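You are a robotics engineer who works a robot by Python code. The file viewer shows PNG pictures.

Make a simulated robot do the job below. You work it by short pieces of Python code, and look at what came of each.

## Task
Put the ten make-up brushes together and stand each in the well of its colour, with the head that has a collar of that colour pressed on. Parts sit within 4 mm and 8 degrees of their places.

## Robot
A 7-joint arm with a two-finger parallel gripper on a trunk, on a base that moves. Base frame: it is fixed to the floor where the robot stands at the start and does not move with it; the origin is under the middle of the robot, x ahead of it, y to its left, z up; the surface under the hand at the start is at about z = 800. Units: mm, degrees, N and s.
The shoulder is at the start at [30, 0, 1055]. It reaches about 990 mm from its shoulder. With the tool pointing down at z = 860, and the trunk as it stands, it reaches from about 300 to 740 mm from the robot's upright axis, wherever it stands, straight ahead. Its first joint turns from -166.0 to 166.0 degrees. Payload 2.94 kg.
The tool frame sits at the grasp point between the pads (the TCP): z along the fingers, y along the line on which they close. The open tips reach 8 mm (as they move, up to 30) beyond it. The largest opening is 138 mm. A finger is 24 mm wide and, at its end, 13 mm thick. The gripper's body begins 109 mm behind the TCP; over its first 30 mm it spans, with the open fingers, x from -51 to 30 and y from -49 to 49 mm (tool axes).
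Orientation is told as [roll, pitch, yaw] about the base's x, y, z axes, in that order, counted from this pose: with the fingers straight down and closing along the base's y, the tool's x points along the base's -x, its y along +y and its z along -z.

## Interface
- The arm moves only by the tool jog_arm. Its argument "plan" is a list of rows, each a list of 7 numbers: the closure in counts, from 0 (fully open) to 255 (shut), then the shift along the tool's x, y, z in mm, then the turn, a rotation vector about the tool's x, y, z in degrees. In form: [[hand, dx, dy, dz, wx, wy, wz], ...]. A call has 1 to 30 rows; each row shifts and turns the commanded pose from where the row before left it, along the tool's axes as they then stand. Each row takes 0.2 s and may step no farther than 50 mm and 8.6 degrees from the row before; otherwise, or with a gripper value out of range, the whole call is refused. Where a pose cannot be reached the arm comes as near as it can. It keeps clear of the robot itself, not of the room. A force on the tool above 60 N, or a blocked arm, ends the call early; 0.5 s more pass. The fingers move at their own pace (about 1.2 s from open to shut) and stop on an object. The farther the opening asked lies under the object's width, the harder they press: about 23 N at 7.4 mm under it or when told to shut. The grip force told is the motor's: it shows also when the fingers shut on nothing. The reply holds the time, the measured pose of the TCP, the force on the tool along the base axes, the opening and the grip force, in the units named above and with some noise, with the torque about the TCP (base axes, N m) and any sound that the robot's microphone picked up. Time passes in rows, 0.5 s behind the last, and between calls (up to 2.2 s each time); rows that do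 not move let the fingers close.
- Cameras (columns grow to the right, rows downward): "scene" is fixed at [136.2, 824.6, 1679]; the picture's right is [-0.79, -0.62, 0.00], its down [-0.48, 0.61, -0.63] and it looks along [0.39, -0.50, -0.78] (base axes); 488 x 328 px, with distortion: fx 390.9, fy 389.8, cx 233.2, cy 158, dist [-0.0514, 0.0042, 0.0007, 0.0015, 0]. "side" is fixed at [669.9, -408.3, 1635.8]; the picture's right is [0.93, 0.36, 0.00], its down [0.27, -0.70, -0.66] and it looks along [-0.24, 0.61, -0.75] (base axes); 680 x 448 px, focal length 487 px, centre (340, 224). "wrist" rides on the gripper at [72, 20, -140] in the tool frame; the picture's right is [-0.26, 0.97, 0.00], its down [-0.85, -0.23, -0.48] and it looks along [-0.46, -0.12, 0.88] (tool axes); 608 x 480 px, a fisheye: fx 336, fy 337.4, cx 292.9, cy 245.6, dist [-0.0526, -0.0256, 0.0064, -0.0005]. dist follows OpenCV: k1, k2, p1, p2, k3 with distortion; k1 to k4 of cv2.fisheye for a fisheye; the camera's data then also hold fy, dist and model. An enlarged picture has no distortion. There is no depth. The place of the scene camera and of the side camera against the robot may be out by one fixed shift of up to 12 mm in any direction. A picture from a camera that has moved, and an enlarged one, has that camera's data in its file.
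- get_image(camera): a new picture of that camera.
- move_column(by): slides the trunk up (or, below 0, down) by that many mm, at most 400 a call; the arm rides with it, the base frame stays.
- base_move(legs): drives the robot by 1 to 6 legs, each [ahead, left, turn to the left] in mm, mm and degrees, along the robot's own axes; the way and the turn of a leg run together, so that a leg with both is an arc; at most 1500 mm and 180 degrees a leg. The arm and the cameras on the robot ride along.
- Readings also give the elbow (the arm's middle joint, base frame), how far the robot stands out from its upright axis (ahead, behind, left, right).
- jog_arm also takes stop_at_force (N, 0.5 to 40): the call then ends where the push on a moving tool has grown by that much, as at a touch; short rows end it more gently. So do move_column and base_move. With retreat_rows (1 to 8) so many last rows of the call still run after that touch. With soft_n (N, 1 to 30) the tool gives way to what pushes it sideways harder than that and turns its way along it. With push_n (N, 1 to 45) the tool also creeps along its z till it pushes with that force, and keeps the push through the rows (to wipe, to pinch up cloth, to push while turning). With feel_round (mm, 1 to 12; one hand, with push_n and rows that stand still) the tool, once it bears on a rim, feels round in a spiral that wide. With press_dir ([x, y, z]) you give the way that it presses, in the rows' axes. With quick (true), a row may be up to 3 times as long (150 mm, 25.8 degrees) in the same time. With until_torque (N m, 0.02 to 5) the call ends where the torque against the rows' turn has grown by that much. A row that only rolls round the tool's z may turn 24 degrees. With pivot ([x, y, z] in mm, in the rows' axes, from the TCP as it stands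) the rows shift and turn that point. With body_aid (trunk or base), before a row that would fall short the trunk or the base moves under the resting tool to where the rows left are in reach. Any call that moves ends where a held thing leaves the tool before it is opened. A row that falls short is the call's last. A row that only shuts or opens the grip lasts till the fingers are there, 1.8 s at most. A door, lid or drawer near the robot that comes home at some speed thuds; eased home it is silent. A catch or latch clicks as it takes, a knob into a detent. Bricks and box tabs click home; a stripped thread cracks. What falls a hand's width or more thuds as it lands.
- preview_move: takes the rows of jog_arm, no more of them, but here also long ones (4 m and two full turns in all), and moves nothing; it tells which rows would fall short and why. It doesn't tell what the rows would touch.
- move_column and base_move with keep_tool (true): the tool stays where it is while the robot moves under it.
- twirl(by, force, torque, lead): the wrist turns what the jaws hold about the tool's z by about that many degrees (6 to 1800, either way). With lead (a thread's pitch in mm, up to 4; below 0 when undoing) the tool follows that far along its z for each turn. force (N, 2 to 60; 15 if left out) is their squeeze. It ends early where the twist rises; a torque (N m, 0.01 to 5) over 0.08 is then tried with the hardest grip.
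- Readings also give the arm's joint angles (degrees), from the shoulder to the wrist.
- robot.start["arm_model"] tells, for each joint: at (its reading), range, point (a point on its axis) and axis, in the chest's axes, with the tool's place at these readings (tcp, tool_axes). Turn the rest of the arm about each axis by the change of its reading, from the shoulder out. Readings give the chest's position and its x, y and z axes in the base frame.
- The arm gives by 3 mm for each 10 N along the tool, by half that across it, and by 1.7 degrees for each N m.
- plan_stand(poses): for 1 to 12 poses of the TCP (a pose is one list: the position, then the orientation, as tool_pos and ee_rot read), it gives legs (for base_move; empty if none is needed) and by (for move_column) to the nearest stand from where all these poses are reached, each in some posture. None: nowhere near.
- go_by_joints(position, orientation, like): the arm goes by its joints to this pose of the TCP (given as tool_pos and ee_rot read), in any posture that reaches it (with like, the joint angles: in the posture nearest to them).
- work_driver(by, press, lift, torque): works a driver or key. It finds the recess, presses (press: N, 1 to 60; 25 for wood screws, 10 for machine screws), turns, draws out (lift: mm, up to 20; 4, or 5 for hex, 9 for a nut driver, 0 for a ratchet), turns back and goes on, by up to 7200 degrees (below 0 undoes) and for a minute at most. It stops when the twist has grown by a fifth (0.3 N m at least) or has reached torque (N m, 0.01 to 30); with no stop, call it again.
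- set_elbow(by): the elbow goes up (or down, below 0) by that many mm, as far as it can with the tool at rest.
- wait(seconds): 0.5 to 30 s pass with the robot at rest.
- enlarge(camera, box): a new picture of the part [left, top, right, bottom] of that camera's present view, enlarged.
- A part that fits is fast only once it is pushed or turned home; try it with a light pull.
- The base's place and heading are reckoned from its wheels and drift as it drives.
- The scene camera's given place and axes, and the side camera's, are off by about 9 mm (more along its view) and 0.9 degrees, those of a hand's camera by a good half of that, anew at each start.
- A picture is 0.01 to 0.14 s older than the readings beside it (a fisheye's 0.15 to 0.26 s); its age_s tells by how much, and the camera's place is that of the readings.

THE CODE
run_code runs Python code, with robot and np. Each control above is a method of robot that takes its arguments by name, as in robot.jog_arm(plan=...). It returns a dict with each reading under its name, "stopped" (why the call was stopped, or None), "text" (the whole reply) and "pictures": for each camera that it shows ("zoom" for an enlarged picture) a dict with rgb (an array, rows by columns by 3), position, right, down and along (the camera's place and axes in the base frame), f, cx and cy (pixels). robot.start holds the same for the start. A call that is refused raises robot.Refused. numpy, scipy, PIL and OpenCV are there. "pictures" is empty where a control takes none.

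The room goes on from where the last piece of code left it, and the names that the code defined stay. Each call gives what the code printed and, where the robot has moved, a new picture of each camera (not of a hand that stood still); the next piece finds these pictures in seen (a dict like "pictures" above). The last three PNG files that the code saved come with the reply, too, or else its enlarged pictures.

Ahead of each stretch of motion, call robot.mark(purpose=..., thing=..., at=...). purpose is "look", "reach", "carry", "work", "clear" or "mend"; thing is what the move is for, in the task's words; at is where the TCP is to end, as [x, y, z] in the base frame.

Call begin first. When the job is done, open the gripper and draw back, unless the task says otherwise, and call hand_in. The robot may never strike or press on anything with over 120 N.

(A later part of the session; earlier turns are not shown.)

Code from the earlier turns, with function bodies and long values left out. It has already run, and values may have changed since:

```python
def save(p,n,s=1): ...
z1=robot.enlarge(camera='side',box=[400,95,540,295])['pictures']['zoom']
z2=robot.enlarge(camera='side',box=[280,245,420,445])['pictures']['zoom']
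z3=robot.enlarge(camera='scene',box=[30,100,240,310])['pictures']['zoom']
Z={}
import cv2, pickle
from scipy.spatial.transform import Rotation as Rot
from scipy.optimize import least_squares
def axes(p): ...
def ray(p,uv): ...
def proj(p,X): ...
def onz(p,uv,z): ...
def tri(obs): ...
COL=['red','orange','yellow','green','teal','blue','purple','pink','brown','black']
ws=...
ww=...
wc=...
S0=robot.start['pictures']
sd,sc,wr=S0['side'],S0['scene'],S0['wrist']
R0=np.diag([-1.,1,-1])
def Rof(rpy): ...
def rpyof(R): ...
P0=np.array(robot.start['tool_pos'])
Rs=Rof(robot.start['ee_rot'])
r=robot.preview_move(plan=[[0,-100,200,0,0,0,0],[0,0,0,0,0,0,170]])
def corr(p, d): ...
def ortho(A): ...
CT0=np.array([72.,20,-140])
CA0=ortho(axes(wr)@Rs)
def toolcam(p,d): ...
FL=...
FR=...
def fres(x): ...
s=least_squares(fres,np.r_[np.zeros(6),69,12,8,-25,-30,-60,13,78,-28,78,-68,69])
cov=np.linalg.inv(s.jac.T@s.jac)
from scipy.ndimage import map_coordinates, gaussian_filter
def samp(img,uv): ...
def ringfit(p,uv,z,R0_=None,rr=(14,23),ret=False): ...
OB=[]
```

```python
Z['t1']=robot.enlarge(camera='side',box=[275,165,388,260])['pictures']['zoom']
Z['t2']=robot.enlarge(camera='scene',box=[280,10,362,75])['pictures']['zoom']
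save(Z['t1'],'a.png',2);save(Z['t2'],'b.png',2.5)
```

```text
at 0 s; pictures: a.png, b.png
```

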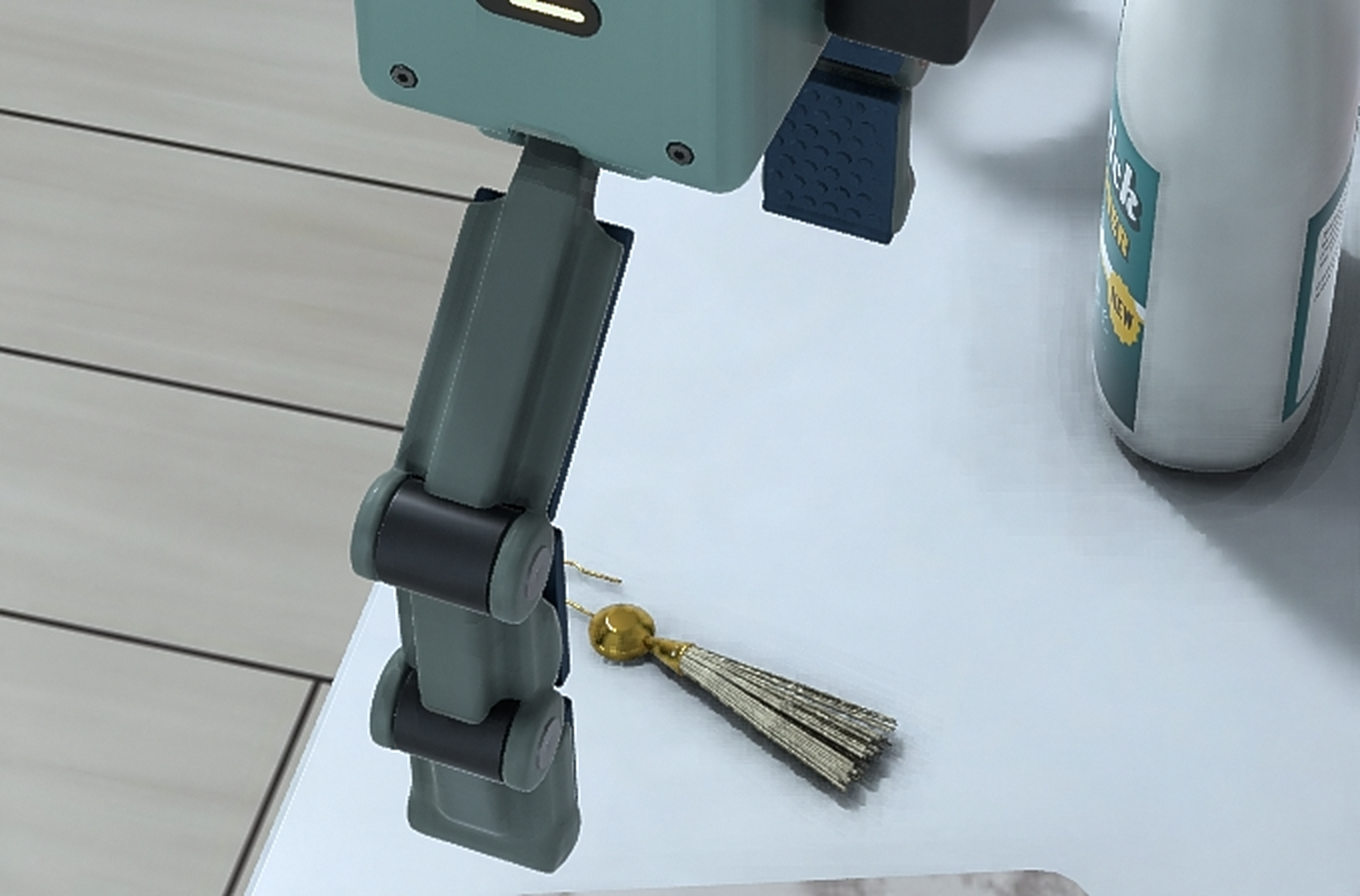

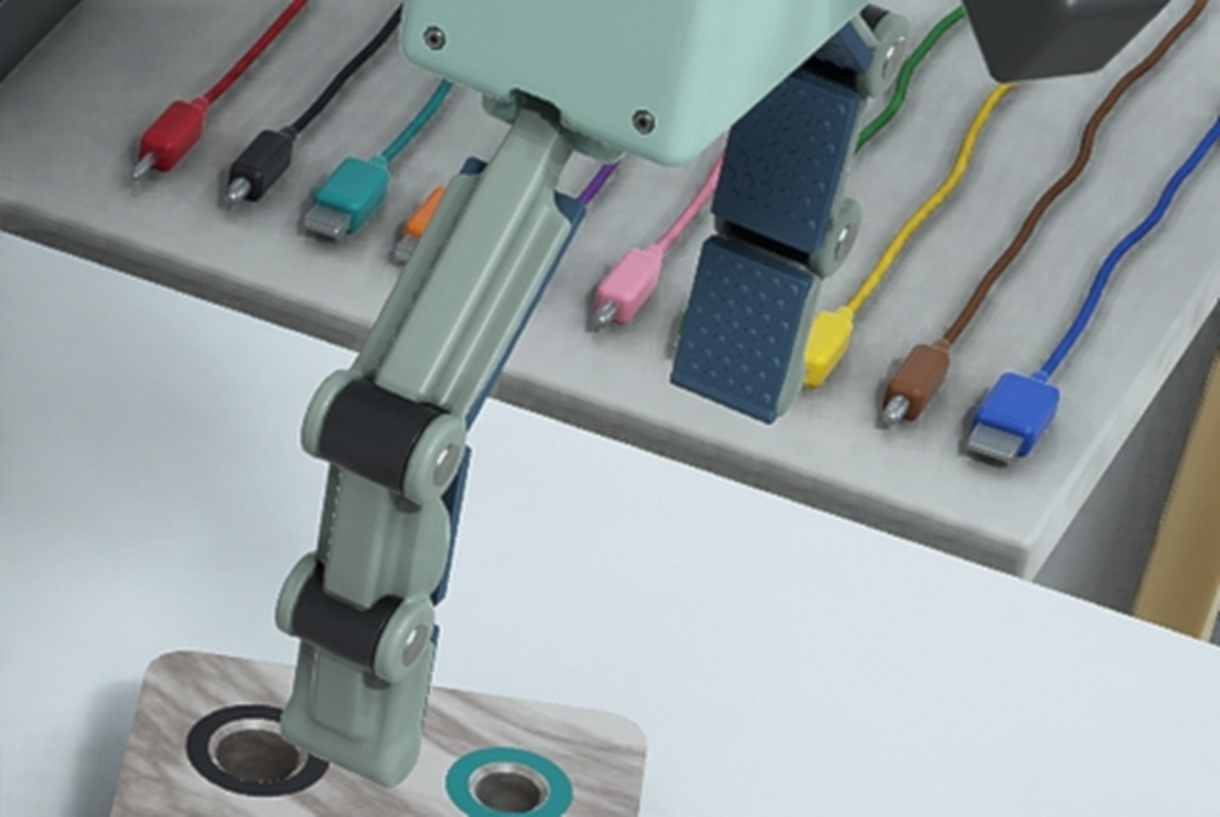

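```python
def add(cam,p,n,uv,sg,s=1): OB.append((cam,p,n,(np.array(uv,float)+.5)/s-.5,sg))
OB=[o for o in OB if o[2].startswith('well')]
add('side',Z['e1'],'ear1',(334,186),1);add('wrist',Z['e2'],'ear1',(200,279),1);add('scene',Z['e3'],'ear1',(305,151),1)
add('side',Z['t1'],'ear2',(621,632),1,2);add('scene',Z['g3'],'ear2',(319.5,139),1);add('wrist',Z['w2'],'ear2',(13,45),2)
add('side',Z['s1'],'t_purple',(522,272),3);add('scene',Z['c1'],'t_purple',(195,38),3)
add('side',Z['s1'],'t_blue',(525,178),3);add('scene',Z['c1'],'t_blue',(145,94),3)
add('side',Z['s1'],'t_red',(523,104),2);add('scene',Z['c1'],'t_red',(91.5,160),2)
add('side',Z['s2'],'t_pink',(536,249),3);add('scene',Z['c2'],'t_pink',(223,31),3)
add('side',Z['s2'],'t_green',(532,191),3);add('scene',Z['c2'],'t_green',(175,99),3)
add('side',Z['s2'],'t_orange',(535,102),2);add('scene',Z['c2'],'t_orange',(121,156),2)
add('side',Z['s3'],'t_yellow',(515,310),2);add('scene',Z['c2'],'t_yellow',(61,211),2)
add('side',Z['s3'],'t_black',(528,197),3);add('scene',Z['c3'],'t_black',(199,54),3)
add('side',Z['s3'],'t_brown',(529,129),3);add('scene',Z['c3'],'t_brown',(153,104),3)
add('side',Z['s3'],'t_teal',(534,63),2);add('scene',Z['c3'],'t_teal',(104,158),2)
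add('side',Z['s3'],'cornFR',(585,121),1.5);add('scene',Z['c3'],'cornFR',(50,210),1.5)
add('side',Z['s3'],'cornFL',(135,52),1.5);add('scene',z3,'cornFL',(206,315),1.5)
add('side',z1,'cornNR',(436,418),1.5);add('scene',Z['c1'],'cornNR',(213,33),3);add('wrist',Z['e2'],'cornNR',(488,328),2)
add('side',Z['s1'],'cornNL',(45,353),1.5);add('wrist',Z['fr'],'cornNL',(33,286),2,1.5)
TP=[('side',Z['t1'],'tp',1,(764,209),2,1.5),('side',Z['t1'],'tm',1,(889,243),2,1.5),('side',Z['t1'],'p2m',-1,(539,569),2,1),('side',Z['t1'],'p1m',-1,(549,739),2,1),
('scene',Z['t2'],'tm',-1,(672,381),2.5,1.5),('scene',Z['t2'],'tp',-1,(772,420),2.5,1.5),('scene',Z['t2'],'p1',-1,(843,236),2.5,1),('scene',Z['t2'],'p2',-1,(893,52),2.5,1),('scene',Z['t2'],'p2',1,(447,462),2.5,1),('scene',Z['t2'],'p1',1,(414,640),2.5,1)]
names=sorted({o[2] for o in OB}); X0=np.array([tri([(o[1],o[3]) for o in OB if o[2]==n])[0] for n in names])
def wcam(p,d,P,R):
    q=toolcam(p,d);A=axes(q)@R.T;q['right'],q['down'],q['along']=A;q['position']=P+R@q['position'];return q
Pm=wr['position']-Rs@CT0; Pm=(Pm+P0)/2
def bres(x):
    f=x[:18];ds,dc=x[18:24],x[24:30];X=dict(zip(names,x[30:].reshape(-1,3)))
    r=list(fres(f)); g,w,zt,zb,z3_,z4,xp,y1,za,y2,zb2,g2=f[6:]
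    tp=dict(tp=(w,g,zt),tm=(-w,g,zt),p1=(xp,y1,za),p2=(xp,y2,zb2),p1m=(-xp,y1,za),p2m=(-xp,y2,zb2))
    cam=lambda c,p: wcam(p,f[:6],Pm,Rs) if c=='wrist' else corr(p,ds if c=='side' else dc)
    for c,p,n,uv,sg in OB: r+=list((proj(cam(c,p),X[n])[0]-uv)/sg)
    for c,p,n,s_,uv,sc_,sg in TP: r+=list((proj(cam(c,p),Pm+Rs@(np.array(tp[n])*[1,s_,1]))[0]-((np.array(uv)+.5)/sc_-.5))/sg)
    wz=np.array([X['well_'+c][2] for c in COL]); r+=list((wz-wz.mean())/0.1)
    cz=np.array([X[n][2] for n in names if n.startswith('corn')]); r+=list((cz-cz.mean())/0.4)
    r+=[(X['ear1'][2]-X['ear2'][2])/1]
    for d in(ds,dc): r+=list(d[:3]/10)+list(d[3:]/0.7)
    return np.array(r)
sb=least_squares(bres,np.r_[s.x,np.zeros(12),X0.ravel()],loss='soft_l1');print(sb.cost)
print(sb.x[:18]);print(sb.x[18:30]);XB=dict(zip(names,sb.x[30:].reshape(-1,3)))
for n in names: print(n,XB[n])
print(np.round(sb.fun[49:],1))
cov=np.linalg.inv(sb.jac.T@sb.jac);print(np.sqrt(np.diag(cov))[:45])
```

```text
33.78134228320154
[ -1.99  -1.46   3.68   0.16  -0.1   -0.28  70.49  11.58   7.18 -27.12 -33.39 -67.29  13.33  83.07 -30.57  84.01 -70.8   71.21]
[ -3.25  -5.4    3.94   0.06  -0.08   0.45  -0.48  -2.1  -15.97   0.96  -0.26   0.25]
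cornFL [513.93 777.44 805.94]
cornFR [722.78 804.69 805.93]
cornNL [582.4  218.76 805.82]
cornNR [792.1  247.59 805.92]
ear1 [740.21 133.73 797.73]
ear2 [379.24 234.04 797.74]
t_black [703.51 651.25 868.2 ]
t_blue [742.55 339.3  853.33]
t_brown [696.74 702.82 865.29]
t_green [724.04 495.23 844.81]
t_orange [716.72 547.46 845.17]
t_pink [729.2  444.17 862.13]
t_purple [749.23 287.46 856.21]
t_red [736.57 391.2  842.39]
t_teal [691.09 755.53 862.64]
t_yellow [711.11 599.41 849.83]
well_black [606.5  -98.48 842.54]
well_blue [499.7  127.39 842.55]
well_brown [579.78 -42.06 842.55]
well_green [519.66 -70.59 842.56]
well_orange [466.24  42.33 842.55]
well_pink [553.11  14.33 842.55]
well_purple [526.42  70.86 842.55]
well_red [439.51  98.87 842.54]
well_teal [ 546.37 -126.98  842.55]
well_yellow [492.98 -14.17 842.55]
[-0.  -0.2  0.1  0.  -0.   0.1  0.1  0.2  0.1 -0.1  0.1 -0.1  0.1  0.2  0.2 -0.2  0.2 -0.2 -0.   0.3 -0.2 -0.1  0.2 -0.3 -0.2  0.  -0.3 -0.  -0.  -0.   0.4
 -0.3  0.4  0.3 -0.2  0.1  0.4  0.   0.3 -0.   0.  -0.1  0.2  0.1  0.3 -0.2  0.2 -0.1  0.1  0.1  0.2  0.   0.1  0.  -0.2 -0.1 -0.1 -0.   0.   0.3 -0.  -0.2
 -0.4 -0.1 -0.4 -0.1  0.1 -0.2  0.4  0.4 -0.5  0.6 -0.2  0.1 -0.4 -0.2 -0.2  0.1 -0.4 -0.2  0.4 -0.1  0.5  0.3 -0.2  0.1 -0.3 -0.2 -0.1  0.  -0.1 -0.1 -0.1
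  0.  -0.1 -0.1 -0.2  0.1 -0.2 -0.1 -0.1  0.  -0.2 -0.1 -0.   0.  -0.1 -0.  -0.4  0.2 -0.8 -0.4  0.5 -0.1  0.9  0.7 -0.3  0.2 -2.4 -0.1 -0.7  0.6 -5.8 -1.4
  0.1 -0.3 -0.4 -0.4 -0.1  3.2  1.  -0.4 -0.2 -0.3 -0.4  0.  -0.1  0.2 -0.6 -0.3 -1.4  0.3  0.2  0.8 -0.8  1.8 -0.2 -0.6  0.5 -0.1 -0.1  0.   0.   0.1  0.
 -0.  -0.  -0.   0.  -0.1  0.1  0.1 -0.2  0.  -0.  -0.3 -0.5  0.4  0.1 -0.1  0.6 -0.  -0.2 -1.6  1.4 -0.4  0.4]
[0.7  0.43 1.62 0.12 0.13 0.05 0.66 0.19 1.06 1.23 1.26 1.32 0.33 0.73 1.22 0.75 1.3  0.7  2.19 4.01 5.   0.11 0.11 0.12 3.35 6.4  5.4  0.1  0.12 0.09 1.45
 6.26 3.16 2.59 6.55 3.15 1.36 1.81 3.16 3.16 2.11 3.15 2.43 1.12 2.86]
at 0 s; pictures: none, as the robot has not moved
```

```python
dW=sb.x[:6].copy();dS=sb.x[18:24].copy();dC=sb.x[24:30].copy()
def rect(p,O,ex,ey,xr,yr,res):
    xs=np.arange(xr[0],xr[1],1/res);ys=np.arange(yr[1],yr[0],-1/res)
    X,Y=np.meshgrid(xs,ys);P=np.array(O)+X.reshape(-1,1)*np.array(ex)+Y.reshape(-1,1)*np.array(ey)
    uv=proj(p,P).astype(np.float32).reshape(*X.shape,2)
    return cv2.remap(p['rgb'],uv[...,0],uv[...,1],cv2.INTER_CUBIC)
def grid(im,xr,yr,res,step=10,col=(255,255,255)):
    o=im.copy()
    for x in np.arange(np.ceil(xr[0]/step)*step,xr[1],step):
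        i=int(round((x-xr[0])*res));cv2.line(o,(i,0),(i,o.shape[0]),col,1)
    for y in np.arange(np.ceil(yr[0]/step)*step,yr[1],step):
        j=int(round((yr[1]-y)*res));cv2.line(o,(0,j),(o.shape[1],j),col,1)
    im=cv2.addWeighted(im,0.75,o,0.25,0)
    for y in np.arange(np.ceil(yr[0]/step)*step,yr[1],step):
        cv2.putText(im,'%d'%y,(1,int(round((yr[1]-y)*res))),cv2.FONT_HERSHEY_SIMPLEX,0.35,(255,255,0),1)
    for x in np.arange(np.ceil(xr[0]/step)*step,xr[1],step):
        cv2.putText(im,'%d'%x,(int(round((x-xr[0])*res)),im.shape[0]-3),cv2.FONT_HERSHEY_SIMPLEX,0.35,(255,255,0),1)
    return im
def zoom_at(cam,X,half=None):
    p=corr(S0[cam],dS if cam=='side' else dC);u,v=proj(p,X)[0]
    w,h=(56.5,37.3) if cam=='side' else (40.6,27.3)
    H,W=S0[cam]['rgb'].shape[:2]
    u=min(max(u,w),W-w);v=min(max(v,h),H-h)
    return robot.enlarge(camera=cam,box=[int(u-w),int(v-h),int(u+w),int(v+h)])['pictures']['zoom']
HZ={}
tiles=[]
for c in COL:
    T=XB['t_'+c];B=np.r_[T[:2],797.5]
    HZ[c]={cam:zoom_at(cam,(T+B)/2) for cam in('side','scene')}
    p=corr(HZ[c]['scene'],dC);d=B-p['position'];ex=np.array([d[1],-d[0],0]);ex/=np.linalg.norm(ex)
    tiles.append(grid(rect(p,B,ex,[0,0,1],(-25,25),(-20,90),5),(-25,25),(-20,90),5))
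save(np.vstack([np.hstack(tiles[:5]),np.hstack(tiles[5:])]),'a.png')
tiles=[]
for c in COL:
    T=XB['t_'+c];B=np.r_[T[:2],797.5]
    p=corr(HZ[c]['side'],dS);d=B-p['position'];ex=np.array([d[1],-d[0],0]);ex/=np.linalg.norm(ex)
    tiles.append(grid(rect(p,B,ex,[0,0,1],(-25,25),(-20,90),5),(-25,25),(-20,90),5))
save(np.vstack([np.hstack(tiles[:5]),np.hstack(tiles[5:])]),'b.png')
```

```text
at 0 s; pictures: a.png, b.png
```

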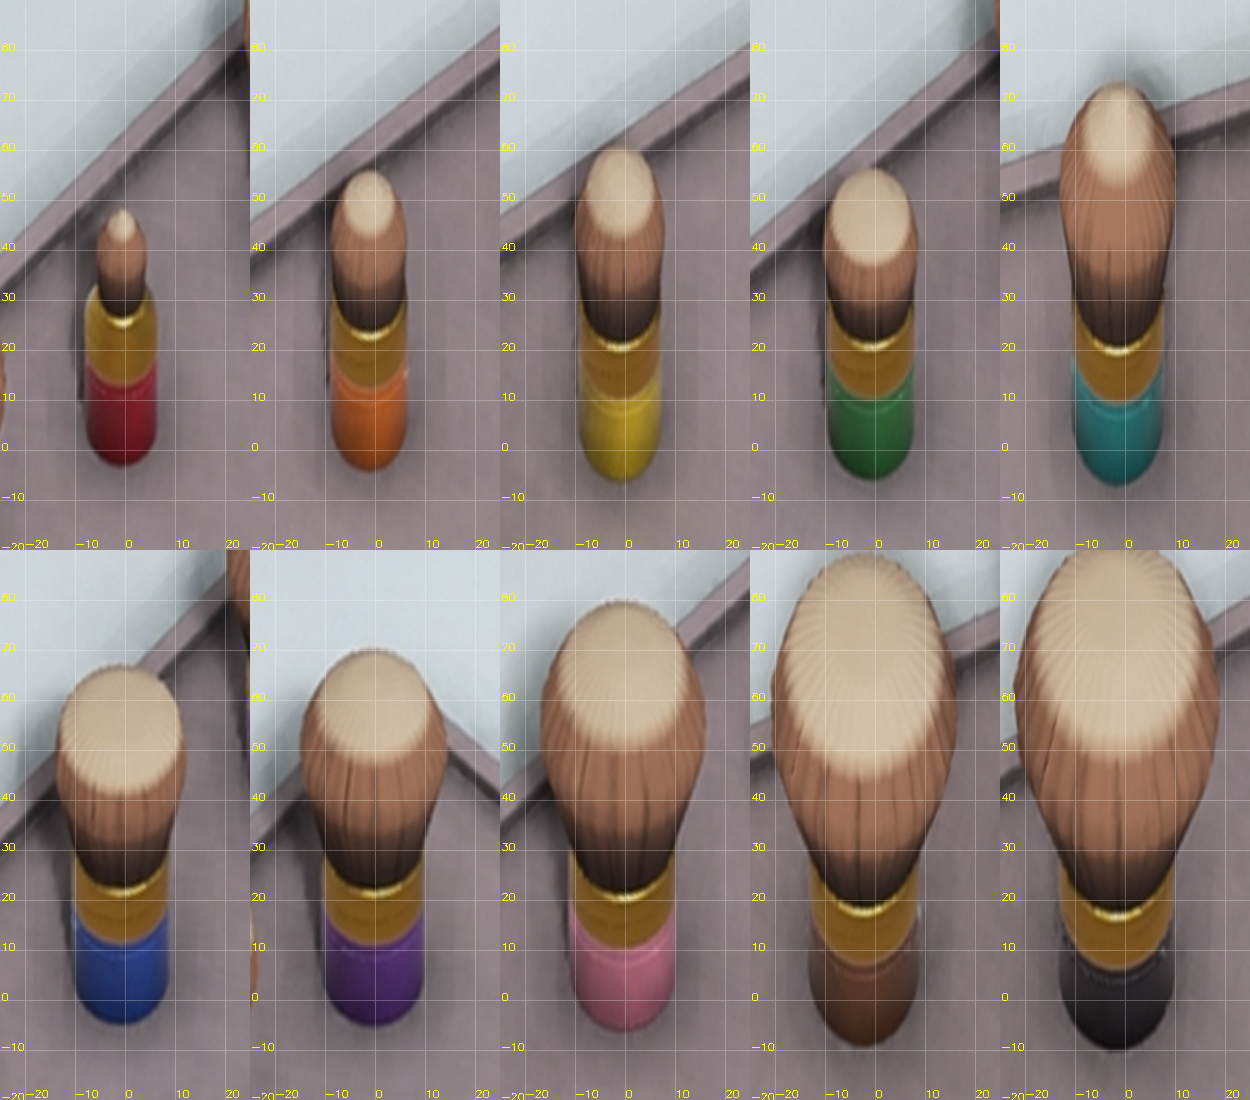

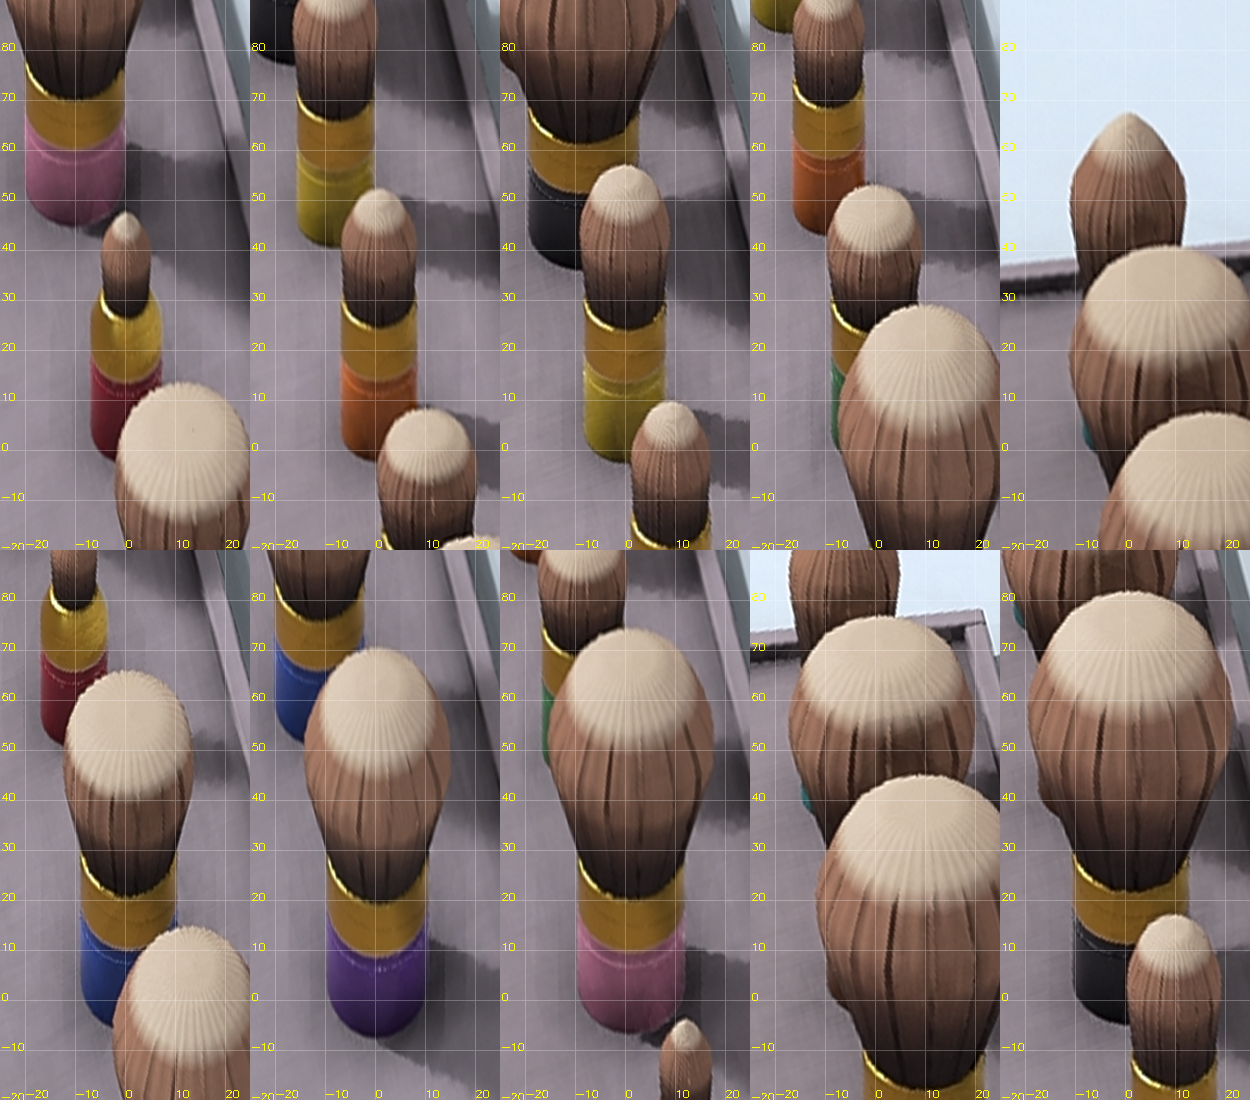

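```python
SD=lambda p:corr(p,dS); SC=lambda p:corr(p,dC)
th=np.radians(7.65); 
e=XB['cornFR']-XB['cornNR']; th=np.arctan2(-e[0],e[1]);print('tray yaw',np.degrees(th))
U=np.array([np.cos(th),np.sin(th),0]);V=np.array([-np.sin(th),np.cos(th),0]);EZ=np.array([0,0,1.])
uv_=lambda X:np.array([X@U,X@V,X[2]])
for c in COL: print(c,'head',uv_(XB['t_'+c]),'well',uv_(XB['well_'+c]))
for n in names:
    if n.startswith('corn'):print(n,uv_(XB[n]))
f=lambda a,b:(lambda r:(uv_(r[0]),r[1]))(tri([(SD(sd),np.array(a)/2),(SC(sc),np.array(b)/2.5)]))
print('knee L',f((480,640),(872,645)),'knee R',f((365,815),(960,505)))
print('pelvis FL top',f((378,370),(1045,497)),'FR top',f((228,567),(1140,322)))
g=lambda a,b:(lambda r:(uv_(r[0]),r[1]))(tri([(SD(Z['g1']),a),(SC(Z['g3']),b)]))
print('spray top',g((461,125),(214,29)),g((468,66),(181,66)),'cap',g((376,63),(237,181)))
print('spray base',uv_(onz(SD(Z['g1']),(442,331),797)),uv_(onz(SC(Z['g3']),(191,203),797)))
for uv in [(415,895),(520,640),(590,470),(758,68)]: print('edge side',uv_(onz(SD(sd),np.array(uv)/2,797)))
for uv in [(1107,890),(1095,400),(1086,108)]: print('wall side',uv_(onz(SD(sd),np.array(uv)/2,797)))
for uv in [(0,597),(300,315),(600,42)]: print('wall scene',uv_(onz(SC(sc),np.array(uv)/2.5,797)))
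print('leg',uv_(onz(SC(sc),(818/2.5,498/2.5),0)))
im1=grid(rect(SD(z1),[0,0,808],U,V,(570,830),(130,720),2),(570,830),(130,720),2,20)
im2=grid(rect(SC(z3),[0,0,808],U,V,(570,830),(130,720),2),(570,830),(130,720),2,20)
save(np.hstack([im1,im2]),'a.png')
Z['k1']=robot.enlarge(camera='scene',box=[230,90,400,328])['pictures']['zoom'];save(Z['k1'],'b.png',2)
```

```text
tray yaw 7.092585927326939
red head [779.23 297.26 842.39] well [448.35  43.85 842.54]
orange head [778.83 454.78 845.17] well [467.9  -15.57 842.55]
yellow head [779.68 507.02 849.83] well [487.46 -74.93 842.55]
green head [779.65 402.05 844.81] well [ 506.96 -134.21  842.56]
teal head [779.09 664.42 862.64] well [ 526.51 -193.47  842.55]
blue head [778.77 245.02 853.33] well [511.6   64.72 842.55]
purple head [778.99 192.75 856.21] well [531.14   5.32 842.55]
pink head [778.47 350.74 862.13] well [550.65 -54.07 842.55]
brown head [778.19 611.42 865.29] well [ 570.15 -113.32  842.55]
black head [778.54 559.4  868.2 ] well [ 589.7  -172.61  842.54]
cornFL [605.99 708.04 805.94]
cornFR [816.61 709.29 805.93]
cornNL [604.96 145.18 805.82]
cornNR [816.61 147.89 805.92]
knee L (array([171.15, 119.1 , 412.77]), [5.4, 5.4]) knee R (array([ 136.09, -153.17,  428.45]), [8.5, 8.5])
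pelvis FL top (array([110.3 , 158.56, 895.9 ]), [2.4, 2.4]) FR top (array([  86.52, -112.29,  899.07]), [5.1, 5.1])
spray top (array([ 523.63,  292.81, 1055.25]), [1.4, 1.4]) (array([ 517.52,  368.28, 1068.9 ]), [0.5, 0.5]) cap (array([ 413.29,  430.36, 1014.25]), [0.5, 0.5])
spray base [532.28 272.7  797.  ] [507.34 368.51 797.  ]
edge side [ 343.62 -307.11  797.  ]
edge side [342.71 -63.27 797.  ]
edge side [341.88 159.95 797.  ]
edge side [ 342.55 1098.7   797.  ]
wall side [ 892.96 -159.36  797.  ]
wall side [894.44 419.62 797.  ]
wall side [ 893.24 1111.2   797.  ]
wall scene [942.84 729.97 797.  ]
wall scene [939.47 286.55 797.  ]
wall scene [ 931.16 -414.05  797.  ]
leg [ 364.22 -344.89    0.  ]
at 0 s; pictures: a.png, b.png
```

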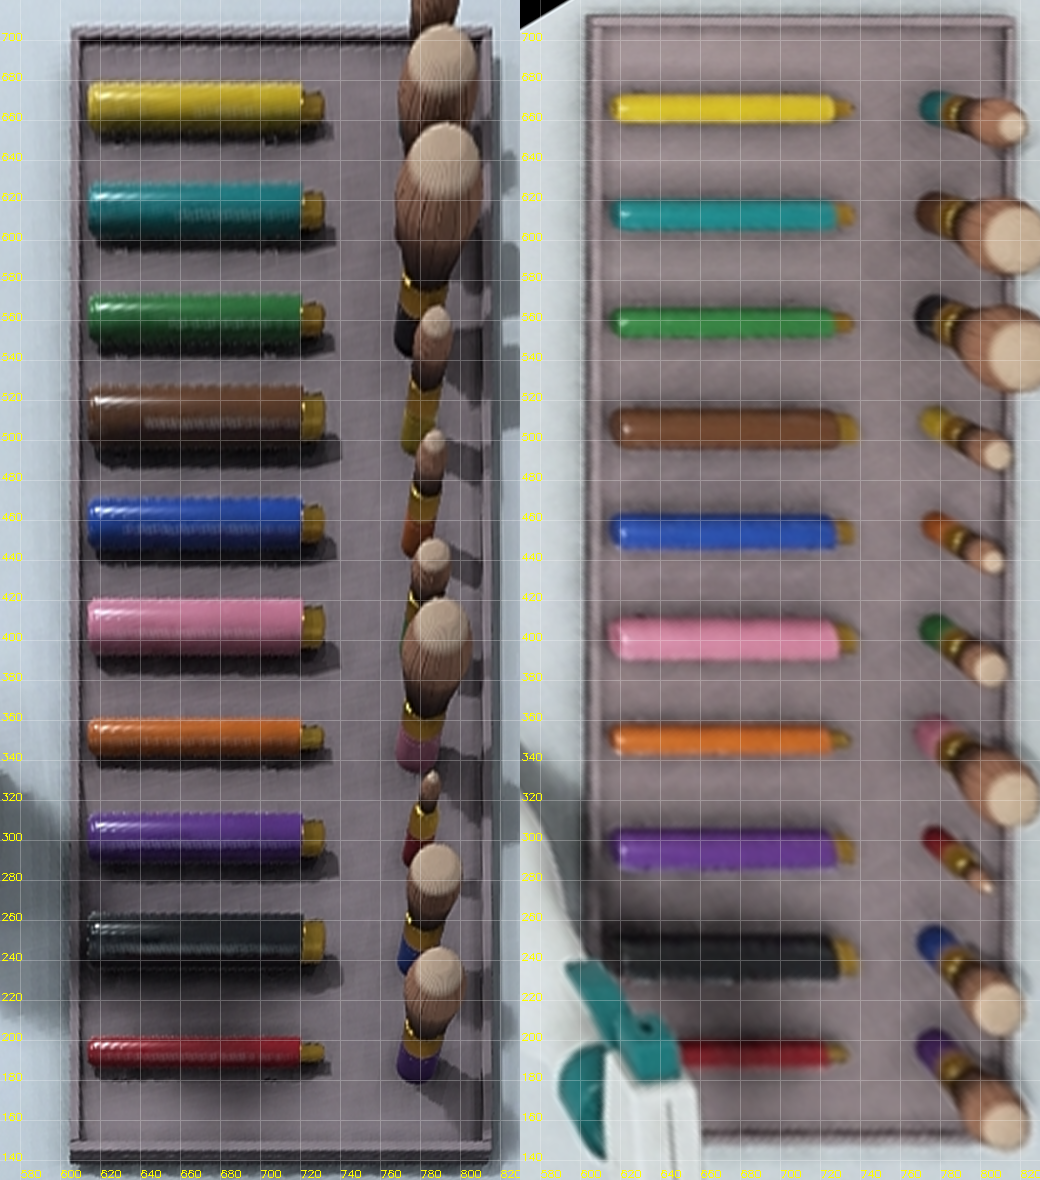

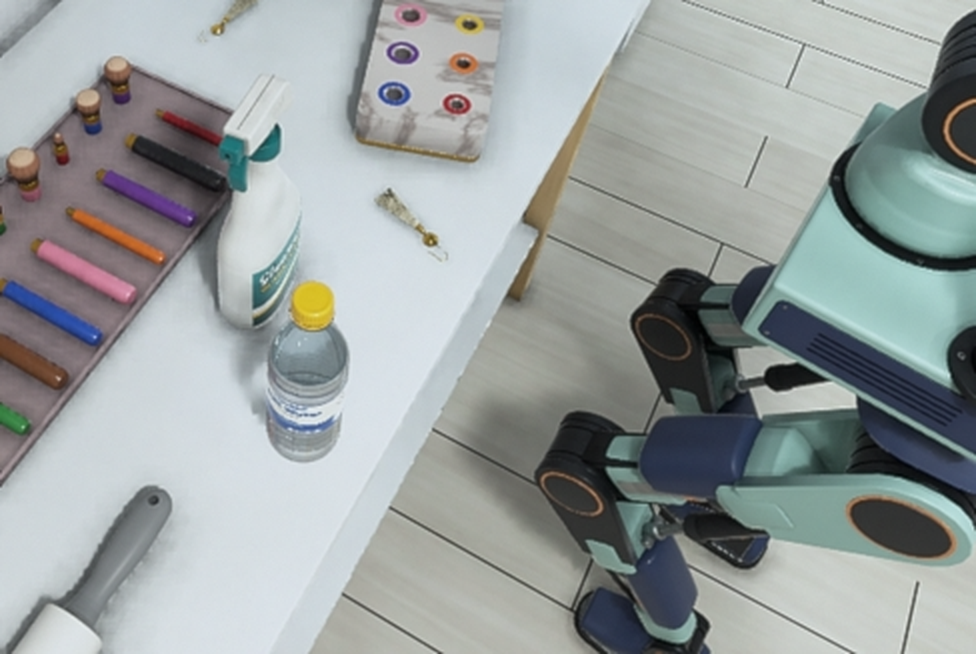

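```python
Z['o1']=robot.enlarge(camera='side',box=[440,0,680,160])['pictures']['zoom']
Z['o2']=robot.enlarge(camera='scene',box=[0,0,260,175])['pictures']['zoom']
Z['o3']=robot.enlarge(camera='side',box=[440,288,680,448])['pictures']['zoom']
def onu(p,uv,u):
    o,d=ray(p,uv); return uv_(o+d*(u-o@U)/(d@U))
print(uv_(SD(sd)['position']),uv_(SC(sc)['position']))
for uv in[(0,0),(0,34),(72,0),(0,100),(150,0)]:print(uv,onu(SC(sc),uv,938))
for uv in[(555,0),(579,445),(542,0),(553,445),(679,0),(679,447)]:print(uv,onu(SD(sd),uv,938),onu(SD(sd),uv,700))
```

```text
[ 610.46 -492.85 1639.74] [ 236.24  799.45 1663.03]
(0, 0) [ 938.    457.32 1294.86]
(0, 34) [ 938.    486.71 1239.47]
(72, 0) [ 938.    308.12 1220.11]
(0, 100) [ 938.    551.2  1120.53]
(150, 0) [ 938.     68.73 1102.11]
(555, 0) [ 938.   1500.57  810.88] [ 700.     52.07 1413.16]
(579, 445) [ 938.   -144.17  785.93] [ 700.   -397.53 1406.34]
(542, 0) [ 938.   1824.85  669.68] [ 700.    140.72 1374.56]
(553, 445) [ 938.   -105.34  659.87] [ 700.   -386.92 1371.88]
(679, 0) [ 938.    392.22 1293.49] [ 700.   -250.91 1545.09]
(679, 447) [ 938.   -233.29 1068.13] [ 700.   -421.89 1483.48]
at 0 s; pictures: 050_zoom.png, 051_zoom.png, 052_zoom.png
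```

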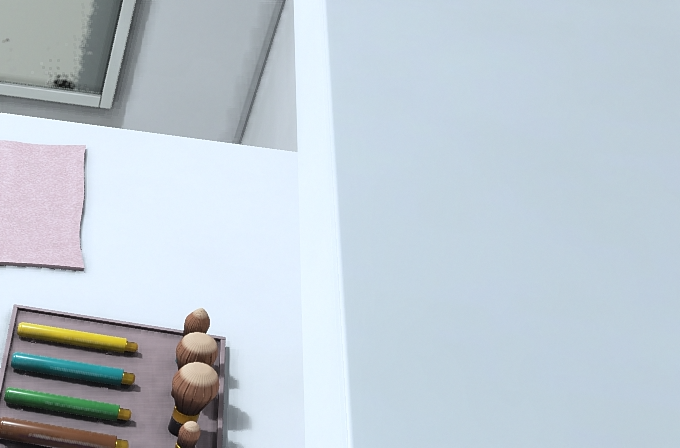

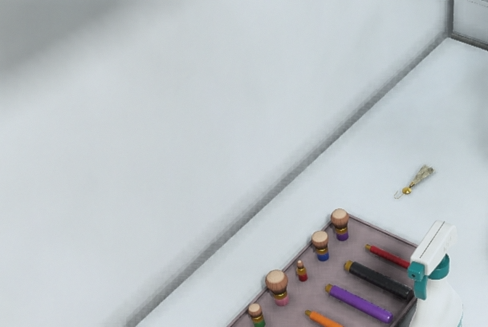

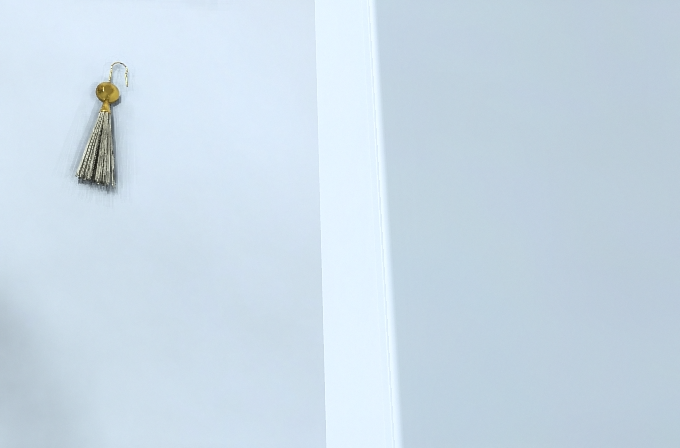

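```python
AM=robot.start['arm_model']; q0=np.array(AM['at']); LIM=np.array(AM['range']); JP=np.array(AM['point']); JA=np.array(AM['axis']); JA/=np.linalg.norm(JA,axis=1)[:,None]
TC0=np.array(AM['tcp']); TA0=ortho(np.array(AM['tool_axes']).T)
def rv(w):
    t=np.linalg.norm(w)
    if t<1e-12: return np.eye(3)
    k=w/t;K=np.array([[0,-k[2],k[1]],[k[2],0,-k[0]],[-k[1],k[0],0]]);return np.eye(3)+np.sin(t)*K+(1-np.cos(t))*K@K
def lg(R): return Rot.from_matrix(R).as_rotvec()
def fk(q,ch):
    C,RC=ch; R=RC.copy();t=np.array(C,float);P=[];A=[]
    for i in range(7):
        P.append(R@JP[i]+t);A.append(R@JA[i])
        Ri=rv(JA[i]*np.radians(q[i]-q0[i])); t=t+R@(JP[i]-Ri@JP[i]);R=R@Ri
    return R@TC0+t,R@TA0,np.array(P),np.array(A)
def jac(q,ch):
    p,R,P,A=fk(q,ch); return p,R,np.vstack([np.cross(A,p-P).T/300,A.T]),P
def ik(p,R,ch,q,qpref=None,it=60,k=0.3,W=np.ones(7)):
    q=np.array(q,float)
    for n in range(it):
        pp,RR,J,P=jac(q,ch); e=np.r_[(p-pp)/300,lg(R@RR.T)]
        if np.linalg.norm(e)>0.3: e*=0.3/np.linalg.norm(e)
        free=np.ones(7,bool)
        for _ in range(3):
            Jf=J*free; Ji=Jf.T@np.linalg.inv(Jf@Jf.T+1e-4*np.eye(6)); dq=Ji@e
            if qpref is not None and n<it-10: dq+=k*(np.eye(7)-Ji@Jf)@(free*W*np.radians(qpref-q))
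            bad=((q<=LIM[:,0]+1e-6)&(dq<0))|((q>=LIM[:,1]-1e-6)&(dq>0))
            if not bad.any():break
            free&=~bad
        q=np.clip(q+np.degrees(dq),LIM[:,0],LIM[:,1])
        if qpref is None and np.linalg.norm(e)<1e-4:break
    pp,RR,_,_=fk(q,ch); return q,np.linalg.norm(p-pp)+np.degrees(np.linalg.norm(lg(R@RR.T)))*3
W_=lambda u,v,z:u*U+v*V+z*EZ
def Rtool(psi,t):
    # table azimuth psi, tool pointing t below horizontal, camera (tool +x) on top / wall side
    h=np.cos(np.radians(psi))*U+np.sin(np.radians(psi))*V;t=np.radians(t)
    z=h*np.cos(t)-EZ*np.sin(t);x=h*np.sin(t)+EZ*np.cos(t);return np.c_[x,np.cross(z,x),z]
def boxd(P,c,h):
    d=abs(P-c)-h; return np.linalg.norm(np.maximum(d,0),axis=-1)+np.minimum(d.max(-1),0)
TB=np.array([U,V,EZ])
def spheres(q,ch):
    p,R,P,A=fk(q,ch); S=[]
    for a in np.linspace(0,1,12): S.append((*(P[3]*(1-a)+P[5]*a),58))
    S.append((*P[5],62))
    for z in(-240,-210,-185):S.append((*(p+R@[0,0,z]),45))
    for z in(-165,-125):
        for y in(-25,25):
            for x in(5,-25):S.append((*(p+R@[x,y,z]),32))
    S.append((*(p+R@[72,20,-148]),30))
    for z in(-90,-60,-30,0,18):
        for y in(-22,22):S.append((*(p+R@[0,y,z]),18))
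    return np.array(S)
def clear(q,ch,det=False):
    S=spheres(q,ch);P=S[:,:3]@TB.T;r=S[:,3]
    d=dict(spray=min((boxd(P,np.array([520,321,890]),np.array([28,50,95]))-r).min(),(boxd(P,np.array([520,332,1020]),np.array([18,45,50]))-r).min()),
     water=min((boxd(P,np.array([413,430,880]),np.array([33,33,95]))-r).min(),(boxd(P,np.array([413,430,990]),np.array([17,17,27]))-r).min()),
     wall=(935-P[:,0]-r).min(),shelf=(boxd(P,np.array([800,0,1700]),np.array([180,2000,330]))-r).min())
    return d if det else min(d.values())
HORD=['red','black','purple','orange','pink','blue','brown','green','teal','yellow']
DIA=dict(zip(COL,np.arange(11,21.)))
def chest(u,v,dz,head=0): return (W_(u,v,1054.8+dz),rv(EZ*np.radians(head)))
ch=chest(50,410,120)
for fam in(1,-1):
  for c in['red','pink','yellow']:
    R=Rtool(0,95);p=W_(695,192.7+52.4*HORD.index(c),810)-22*R[:,2]
    q,e=ik(p,R,ch,[0,60,0,50,fam*155,-80,0],np.array([0,60,0,50,fam*150,-80,0]),W=np.array([0,0,0,0,1,0,0]))
    print(fam,c,q,round(e,1),uv_(fk(q,ch)[2][3]),round(clear(q,ch)))
    Wp=XB['well_'+c].copy();Wp[2]=886;R2=Rtool(-15,5);p2=Wp-22*R2[:,2]
    for a in np.linspace(0,1,25):
        q,e=ik(p*(1-a)+p2*a+EZ*120*np.sin(np.pi*a),rv(a*lg(R2@R.T))@R,ch,q)
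    print('   place',q,round(e,1),uv_(fk(q,ch)[2][3]),round(clear(q,ch)))
```

```text
1 red [ 21.52  75.47  26.78  46.54 150.01 -67.91  -6.79] 0.0 [ 399.8   249.27 1235.52] 63
   place [ 85.42  73.72  16.48 123.1  113.01  75.68 -20.75] 0.0 [  73.86   51.47 1244.24] 191
1 pink [  6.9   69.15  27.61  61.62 150.02 -60.81  14.67] 0.0 [ 420.51  337.7  1274.55] 62
   place [ 55.45  71.76  -1.57 101.45 131.34  81.59   6.12] 0.0 [ 241.51   92.98 1255.01] 242
1 yellow [-19.72  80.03  30.6   37.34 150.01 -72.13  31.14] 0.0 [ 426.93  501.86 1208.06] 123
   place [ 30.74  84.34 -39.45 102.18 154.5  107.29  33.  ] 0.0 [ 351.46  167.85 1184.08] 165
-1 red [   0.06   76.06  -29.96   46.55 -150.02  -67.91  -29.89] 0.0 [ 431.39  344.98 1232.82] 49
   place [ 141.11  118.     58.24  122.95 -164.     -1.83 -146.7 ] 13.0 [-167.85  218.62  989.82] 194
-1 pink [ -20.39   69.17  -27.67   61.63 -150.02  -60.81  -15.4 ] 0.0 [ 421.33  470.72 1274.54] 73
   place [ 115.34  118.     73.6   100.97 -164.     -2.77 -137.03] 15.4 [-60.54 124.3  997.16] 251
-1 yellow [ -37.27   79.47  -26.88   37.35 -150.01  -72.13   12.46] 0.0 [ 398.31  573.64 1210.63] 123
   place [ 124.05  117.48   70.11  102.2  -164.     -8.58 -138.51] 0.0 [-102.58  148.73  998.25] 284
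at 0 s; pictures: none, as the robot has not moved
```

```python
HD=['purple','blue','red','pink','green','orange','yellow','black','brown','teal']
def headpose(c,psi,t):
    R=Rtool(psi,t);p=W_(779,192.7+52.4*HD.index(c),801.5+17)-21*R[:,2];return p,R
def ik3(p,R,ch,j3,seed=None):
    best=None
    for s in([seed] if seed is not None else [[0,60,j3,80,110,10,70],[0,60,j3,80,140,-30,40],[0,60,j3,80,100,40,70]]):
        s=np.array(s,float);q,e=ik(p,R,ch,s,s,it=40,k=0.7,W=np.array([0,0,1,0,0,0,0]))
        cost=e*50+abs(q[4]-125)+abs(q[2]-j3)*3
        if best is None or cost<best[0]:best=(cost,q,e)
    return best[1],best[2]
ch=chest(50,410,150)
for c,opts in dict(purple=[(0,30),(15,30),(25,30)],blue=[(15,35),(25,35),(35,35),(35,30)],red=[(0,65),(25,60),(40,45),(0,80)],pink=[(45,30),(55,30),(-35,30),(-45,30)],green=[(0,65),(-25,55),(-20,45)],orange=[(0,65),(-15,50),(0,45)],yellow=[(0,45),(0,30),(-15,30)],black=[(0,27),(-10,27)],brown=[(0,27),(10,27)],teal=[(0,35),(15,35)]).items():
    for psi,t in opts:
        p,R=headpose(c,psi,t);o=[]
        for j3 in(-20,0,25):
            q,e=ik3(p,R,ch,j3);d=clear(q,ch,True);o.append((q.round().astype(int).tolist(),round(e),round(d['spray']),round(d['water'])))
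        print(c,psi,t,*o)
```

```text
purple 0 30 ([3, 74, -20, 90, 150, 52, 29], 0, -12, 129) ([19, 71, 0, 90, 147, 44, 11], 0, 15, 149) ([38, 76, 25, 90, 149, 34, -15], 0, 16, 157)
purple 15 30 ([11, 77, -20, 81, 128, 57, 35], 0, 36, 171) ([25, 74, 0, 81, 118, 45, 25], 0, 70, 201) ([42, 78, 25, 81, 106, 29, 14], 0, 82, 216)
purple 25 30 ([15, 80, -20, 71, 114, 61, 40], 0, 60, 190) ([27, 78, 0, 71, 99, 49, 36], 0, 95, 225) ([43, 81, 25, 71, 77, 33, 37], 0, 112, 247)
blue 15 35 ([4, 72, -20, 87, 130, 51, 35], 0, -1, 146) ([18, 70, 0, 87, 123, 40, 23], 0, 25, 166) ([37, 74, 25, 87, 120, 24, 5], 0, 26, 175)
blue 25 35 ([8, 75, -20, 79, 116, 55, 40], 0, 26, 169) ([22, 73, 0, 79, 104, 43, 34], 0, 54, 197) ([38, 76, 25, 79, 85, 26, 32], 0, 66, 210)
blue 35 35 ([12, 79, -20, 69, 103, 60, 45], 0, 46, 184) ([24, 77, 0, 69, 86, 48, 44], 0, 75, 215) ([38, 80, 25, 69, 60, 34, 50], 0, 97, 235)
blue 35 30 ([13, 81, -20, 68, 107, 65, 41], 0, 45, 179) ([25, 79, 0, 68, 91, 53, 39], 0, 78, 212) ([40, 82, 25, 68, 65, 38, 43], 0, 97, 235)
red 0 65 ([-9, 66, -20, 77, 59, 23, 125], 0, 36, 164) ([11, 64, 12, 77, 164, -15, -1], 0, 35, 176) ([19, 67, 25, 77, 132, -19, 22], 0, 32, 179)
red 25 60 ([-2, 68, -20, 75, 76, 36, 83], 0, 26, 174) ([10, 66, 0, 75, 52, 25, 93], 0, 30, 189) ([28, 71, 31, 75, 164, -19, -40], 0, 33, 199)
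red 40 45 ([5, 74, -20, 71, 92, 53, 53], 0, 23, 175) ([17, 72, 0, 71, 74, 41, 55], 0, 42, 198) ([32, 75, 25, 71, 43, 29, 69], 0, 59, 215)
red 0 80 ([-6, 74, -20, 54, 28, 47, 157], 0, 69, 175) ([9, 73, 14, 54, 164, -45, -2], 0, 68, 189) ([13, 74, 25, 54, 150, -47, 4], 0, 64, 190)
pink 45 30 ([5, 80, -20, 71, 106, 67, 39], 0, -6, 142) ([17, 78, 0, 71, 90, 54, 37], 0, 22, 171) ([32, 81, 25, 71, 65, 39, 42], 0, 44, 188)
pink 55 30 ([9, 85, -20, 56, 95, 72, 45], 0, 7, 147) ([18, 84, 0, 56, 76, 62, 46], 0, 32, 175) ([31, 86, 25, 56, 48, 50, 53], 0, 59, 199)
pink -35 30 ([-60, 99, -62, 89, 164, 5, 113], 0, 61, 46) ([-60, 99, -62, 89, 164, 5, 113], 0, 61, 46) ([-60, 99, -62, 89, 164, 5, 113], 0, 61, 46)
pink -45 30 ([-35, 77, -22, 81, 90, -35, 155], 0, 92, 85) ([-21, 74, 0, 81, 75, -50, 152], 0, 80, 81) ([-3, 78, 25, 81, 59, -66, 144], 0, 36, 67)
green 0 65 ([-20, 65, -20, 80, 54, 18, 138], 0, 43, 150) ([-3, 63, 5, 80, 164, -13, 12], 0, 40, 153) ([9, 66, 25, 80, 119, -21, 45], 0, 36, 151)
green -25 55 ([-29, 66, -22, 85, 142, -5, 79], 0, 63, 123) ([-15, 63, -2, 85, 96, -17, 112], 0, 54, 125) ([3, 67, 25, 85, 79, -34, 111], 0, 37, 122)
green -20 45 ([-44, 74, -41, 93, 164, 13, 72], 0, 45, 80) ([-44, 74, -41, 93, 164, 13, 72], 0, 45, 80) ([-44, 74, -41, 93, 164, 13, 72], 0, 45, 80)
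orange 0 65 ([-25, 65, -20, 79, 48, 17, 149], 0, 68, 150) ([-10, 63, 3, 79, 163, -13, 20], 0, 62, 152) ([4, 66, 25, 79, 115, -23, 53], 0, 50, 149)
orange -15 50 ([-39, 68, -30, 90, 164, 7, 60], 0, 78, 106) ([-39, 68, -30, 90, 164, 7, 60], 0, 78, 106) ([-39, 68, -30, 90, 164, 7, 60], 0, 78, 106)
orange 0 45 ([-32, 67, -26, 96, 164, 25, 41], 0, 23, 70) ([-32, 67, -26, 96, 164, 25, 41], 0, 23, 70) ([-32, 67, -26, 96, 164, 25, 41], 0, 23, 70)
yellow 0 45 ([-42, 69, -32, 94, 164, 22, 51], 0, 72, 81) ([-42, 69, -32, 94, 164, 22, 51], 0, 72, 81) ([-42, 69, -32, 94, 164, 22, 51], 0, 72, 81)
yellow 0 30 ([-75, 118, -79, 98, 164, 40, 123], 13, 78, 33) ([-75, 118, -79, 98, 164, 40, 123], 13, 78, 33) ([-75, 118, -79, 98, 164, 40, 123], 13, 78, 33)
yellow -15 30 ([-74, 104, -67, 93, 164, 17, 115], 0, 134, 79) ([-74, 104, -67, 93, 164, 17, 115], 0, 134, 79) ([-74, 104, -67, 93, 164, 17, 115], 0, 134, 79)
black 0 27 ([-80, 118, -78, 95, 164, 31, 126], 13, 132, 71) ([-80, 118, -78, 95, 164, 31, 126], 13, 132, 71) ([-80, 118, -78, 95, 164, 31, 126], 13, 132, 71)
black -10 27 ([-80, 111, -71, 91, 164, 17, 122], 0, 167, 99) ([-80, 111, -71, 91, 164, 17, 122], 0, 167, 99) ([-80, 111, -71, 91, 164, 17, 122], 0, 167, 99)
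brown 0 27 ([-83, 118, -78, 91, 164, 26, 128], 1, 174, 104) ([-83, 118, -78, 91, 164, 26, 128], 1, 174, 104) ([-83, 118, -78, 91, 164, 26, 128], 1, 174, 104)
brown 10 27 ([-80, 118, -81, 93, 164, 38, 123], 25, 148, 88) ([-80, 118, -81, 93, 164, 38, 123], 25, 148, 88) ([27, 118, 70, 93, 164, 55, -84], 31, 13, -65)
teal 0 35 ([-74, 92, -58, 85, 164, 16, 95], 0, 225, 160) ([-74, 92, -58, 85, 164, 16, 95], 0, 225, 160) ([-74, 92, -58, 85, 164, 16, 95], 0, 225, 160)
teal 15 35 ([-72, 96, -62, 90, 164, 37, 89], 0, 163, 110) ([-72, 96, -62, 90, 164, 37, 89], 0, 163, 110) ([-72, 96, -62, 90, 164, 37, 89], 0, 163, 110)
at 0 s; pictures: none, as the robot has not moved
```

```python
Z['h1']=robot.enlarge(camera='side',box=[262,85,375,185])['pictures']['zoom']
Z['h2']=robot.enlarge(camera='scene',box=[300,0,382,55])['pictures']['zoom']
def drawbox(p,pts,im,col=(255,0,0),s=1):
    uv=(proj(p,pts)+.5)*s-.5
    for i in range(8):
        for b in(1,2,4):
            if i&b==0: cv2.line(im,tuple(np.round(uv[i]).astype(int).tolist()),tuple(np.round(uv[i|b]).astype(int).tolist()),col,1)
ct=toolcam(wr,dW);A=axes(ct)
cube=np.array([ct['position']+A.T@np.array([x,y,z]) for x in(-16,16) for y in(-16,16) for z in(-30,0)])
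body=np.array([[x,y,z] for x in(-30,30) for y in(-49,49) for z in(-175,-109)])
for k,F,n,s_ in(('h1',SD,'a.png',2),('h2',SC,'b.png',2)):
    im=cv2.resize(Z[k]['rgb'],None,fx=s_,fy=s_,interpolation=cv2.INTER_CUBIC)
    drawbox(F(Z[k]),Pm+cube@Rs.T,im,s=s_);drawbox(F(Z[k]),Pm+body@Rs.T,im,(0,0,255),s=s_);save(im,n)
print(ct['position'])
# max reach
best=[]
for j4 in(2,5,10,15,20,25,30,40):
    q=q0.copy();q[3]=j4;P=fk(q,(np.zeros(3),np.eye(3)))[2];best.append((j4,round(np.linalg.norm(P[5]-P[1]),1)))
print(best)
```

```text
[  70.01   18.54 -136.32]
[(2, np.float64(711.1)), (5, np.float64(712.3)), (10, np.float64(713.3)), (15, np.float64(712.9)), (20, np.float64(711.1)), (25, np.float64(708.0)), (30, np.float64(703.6)), (40, np.float64(690.6))]
at 0 s; pictures: a.png, b.png
```

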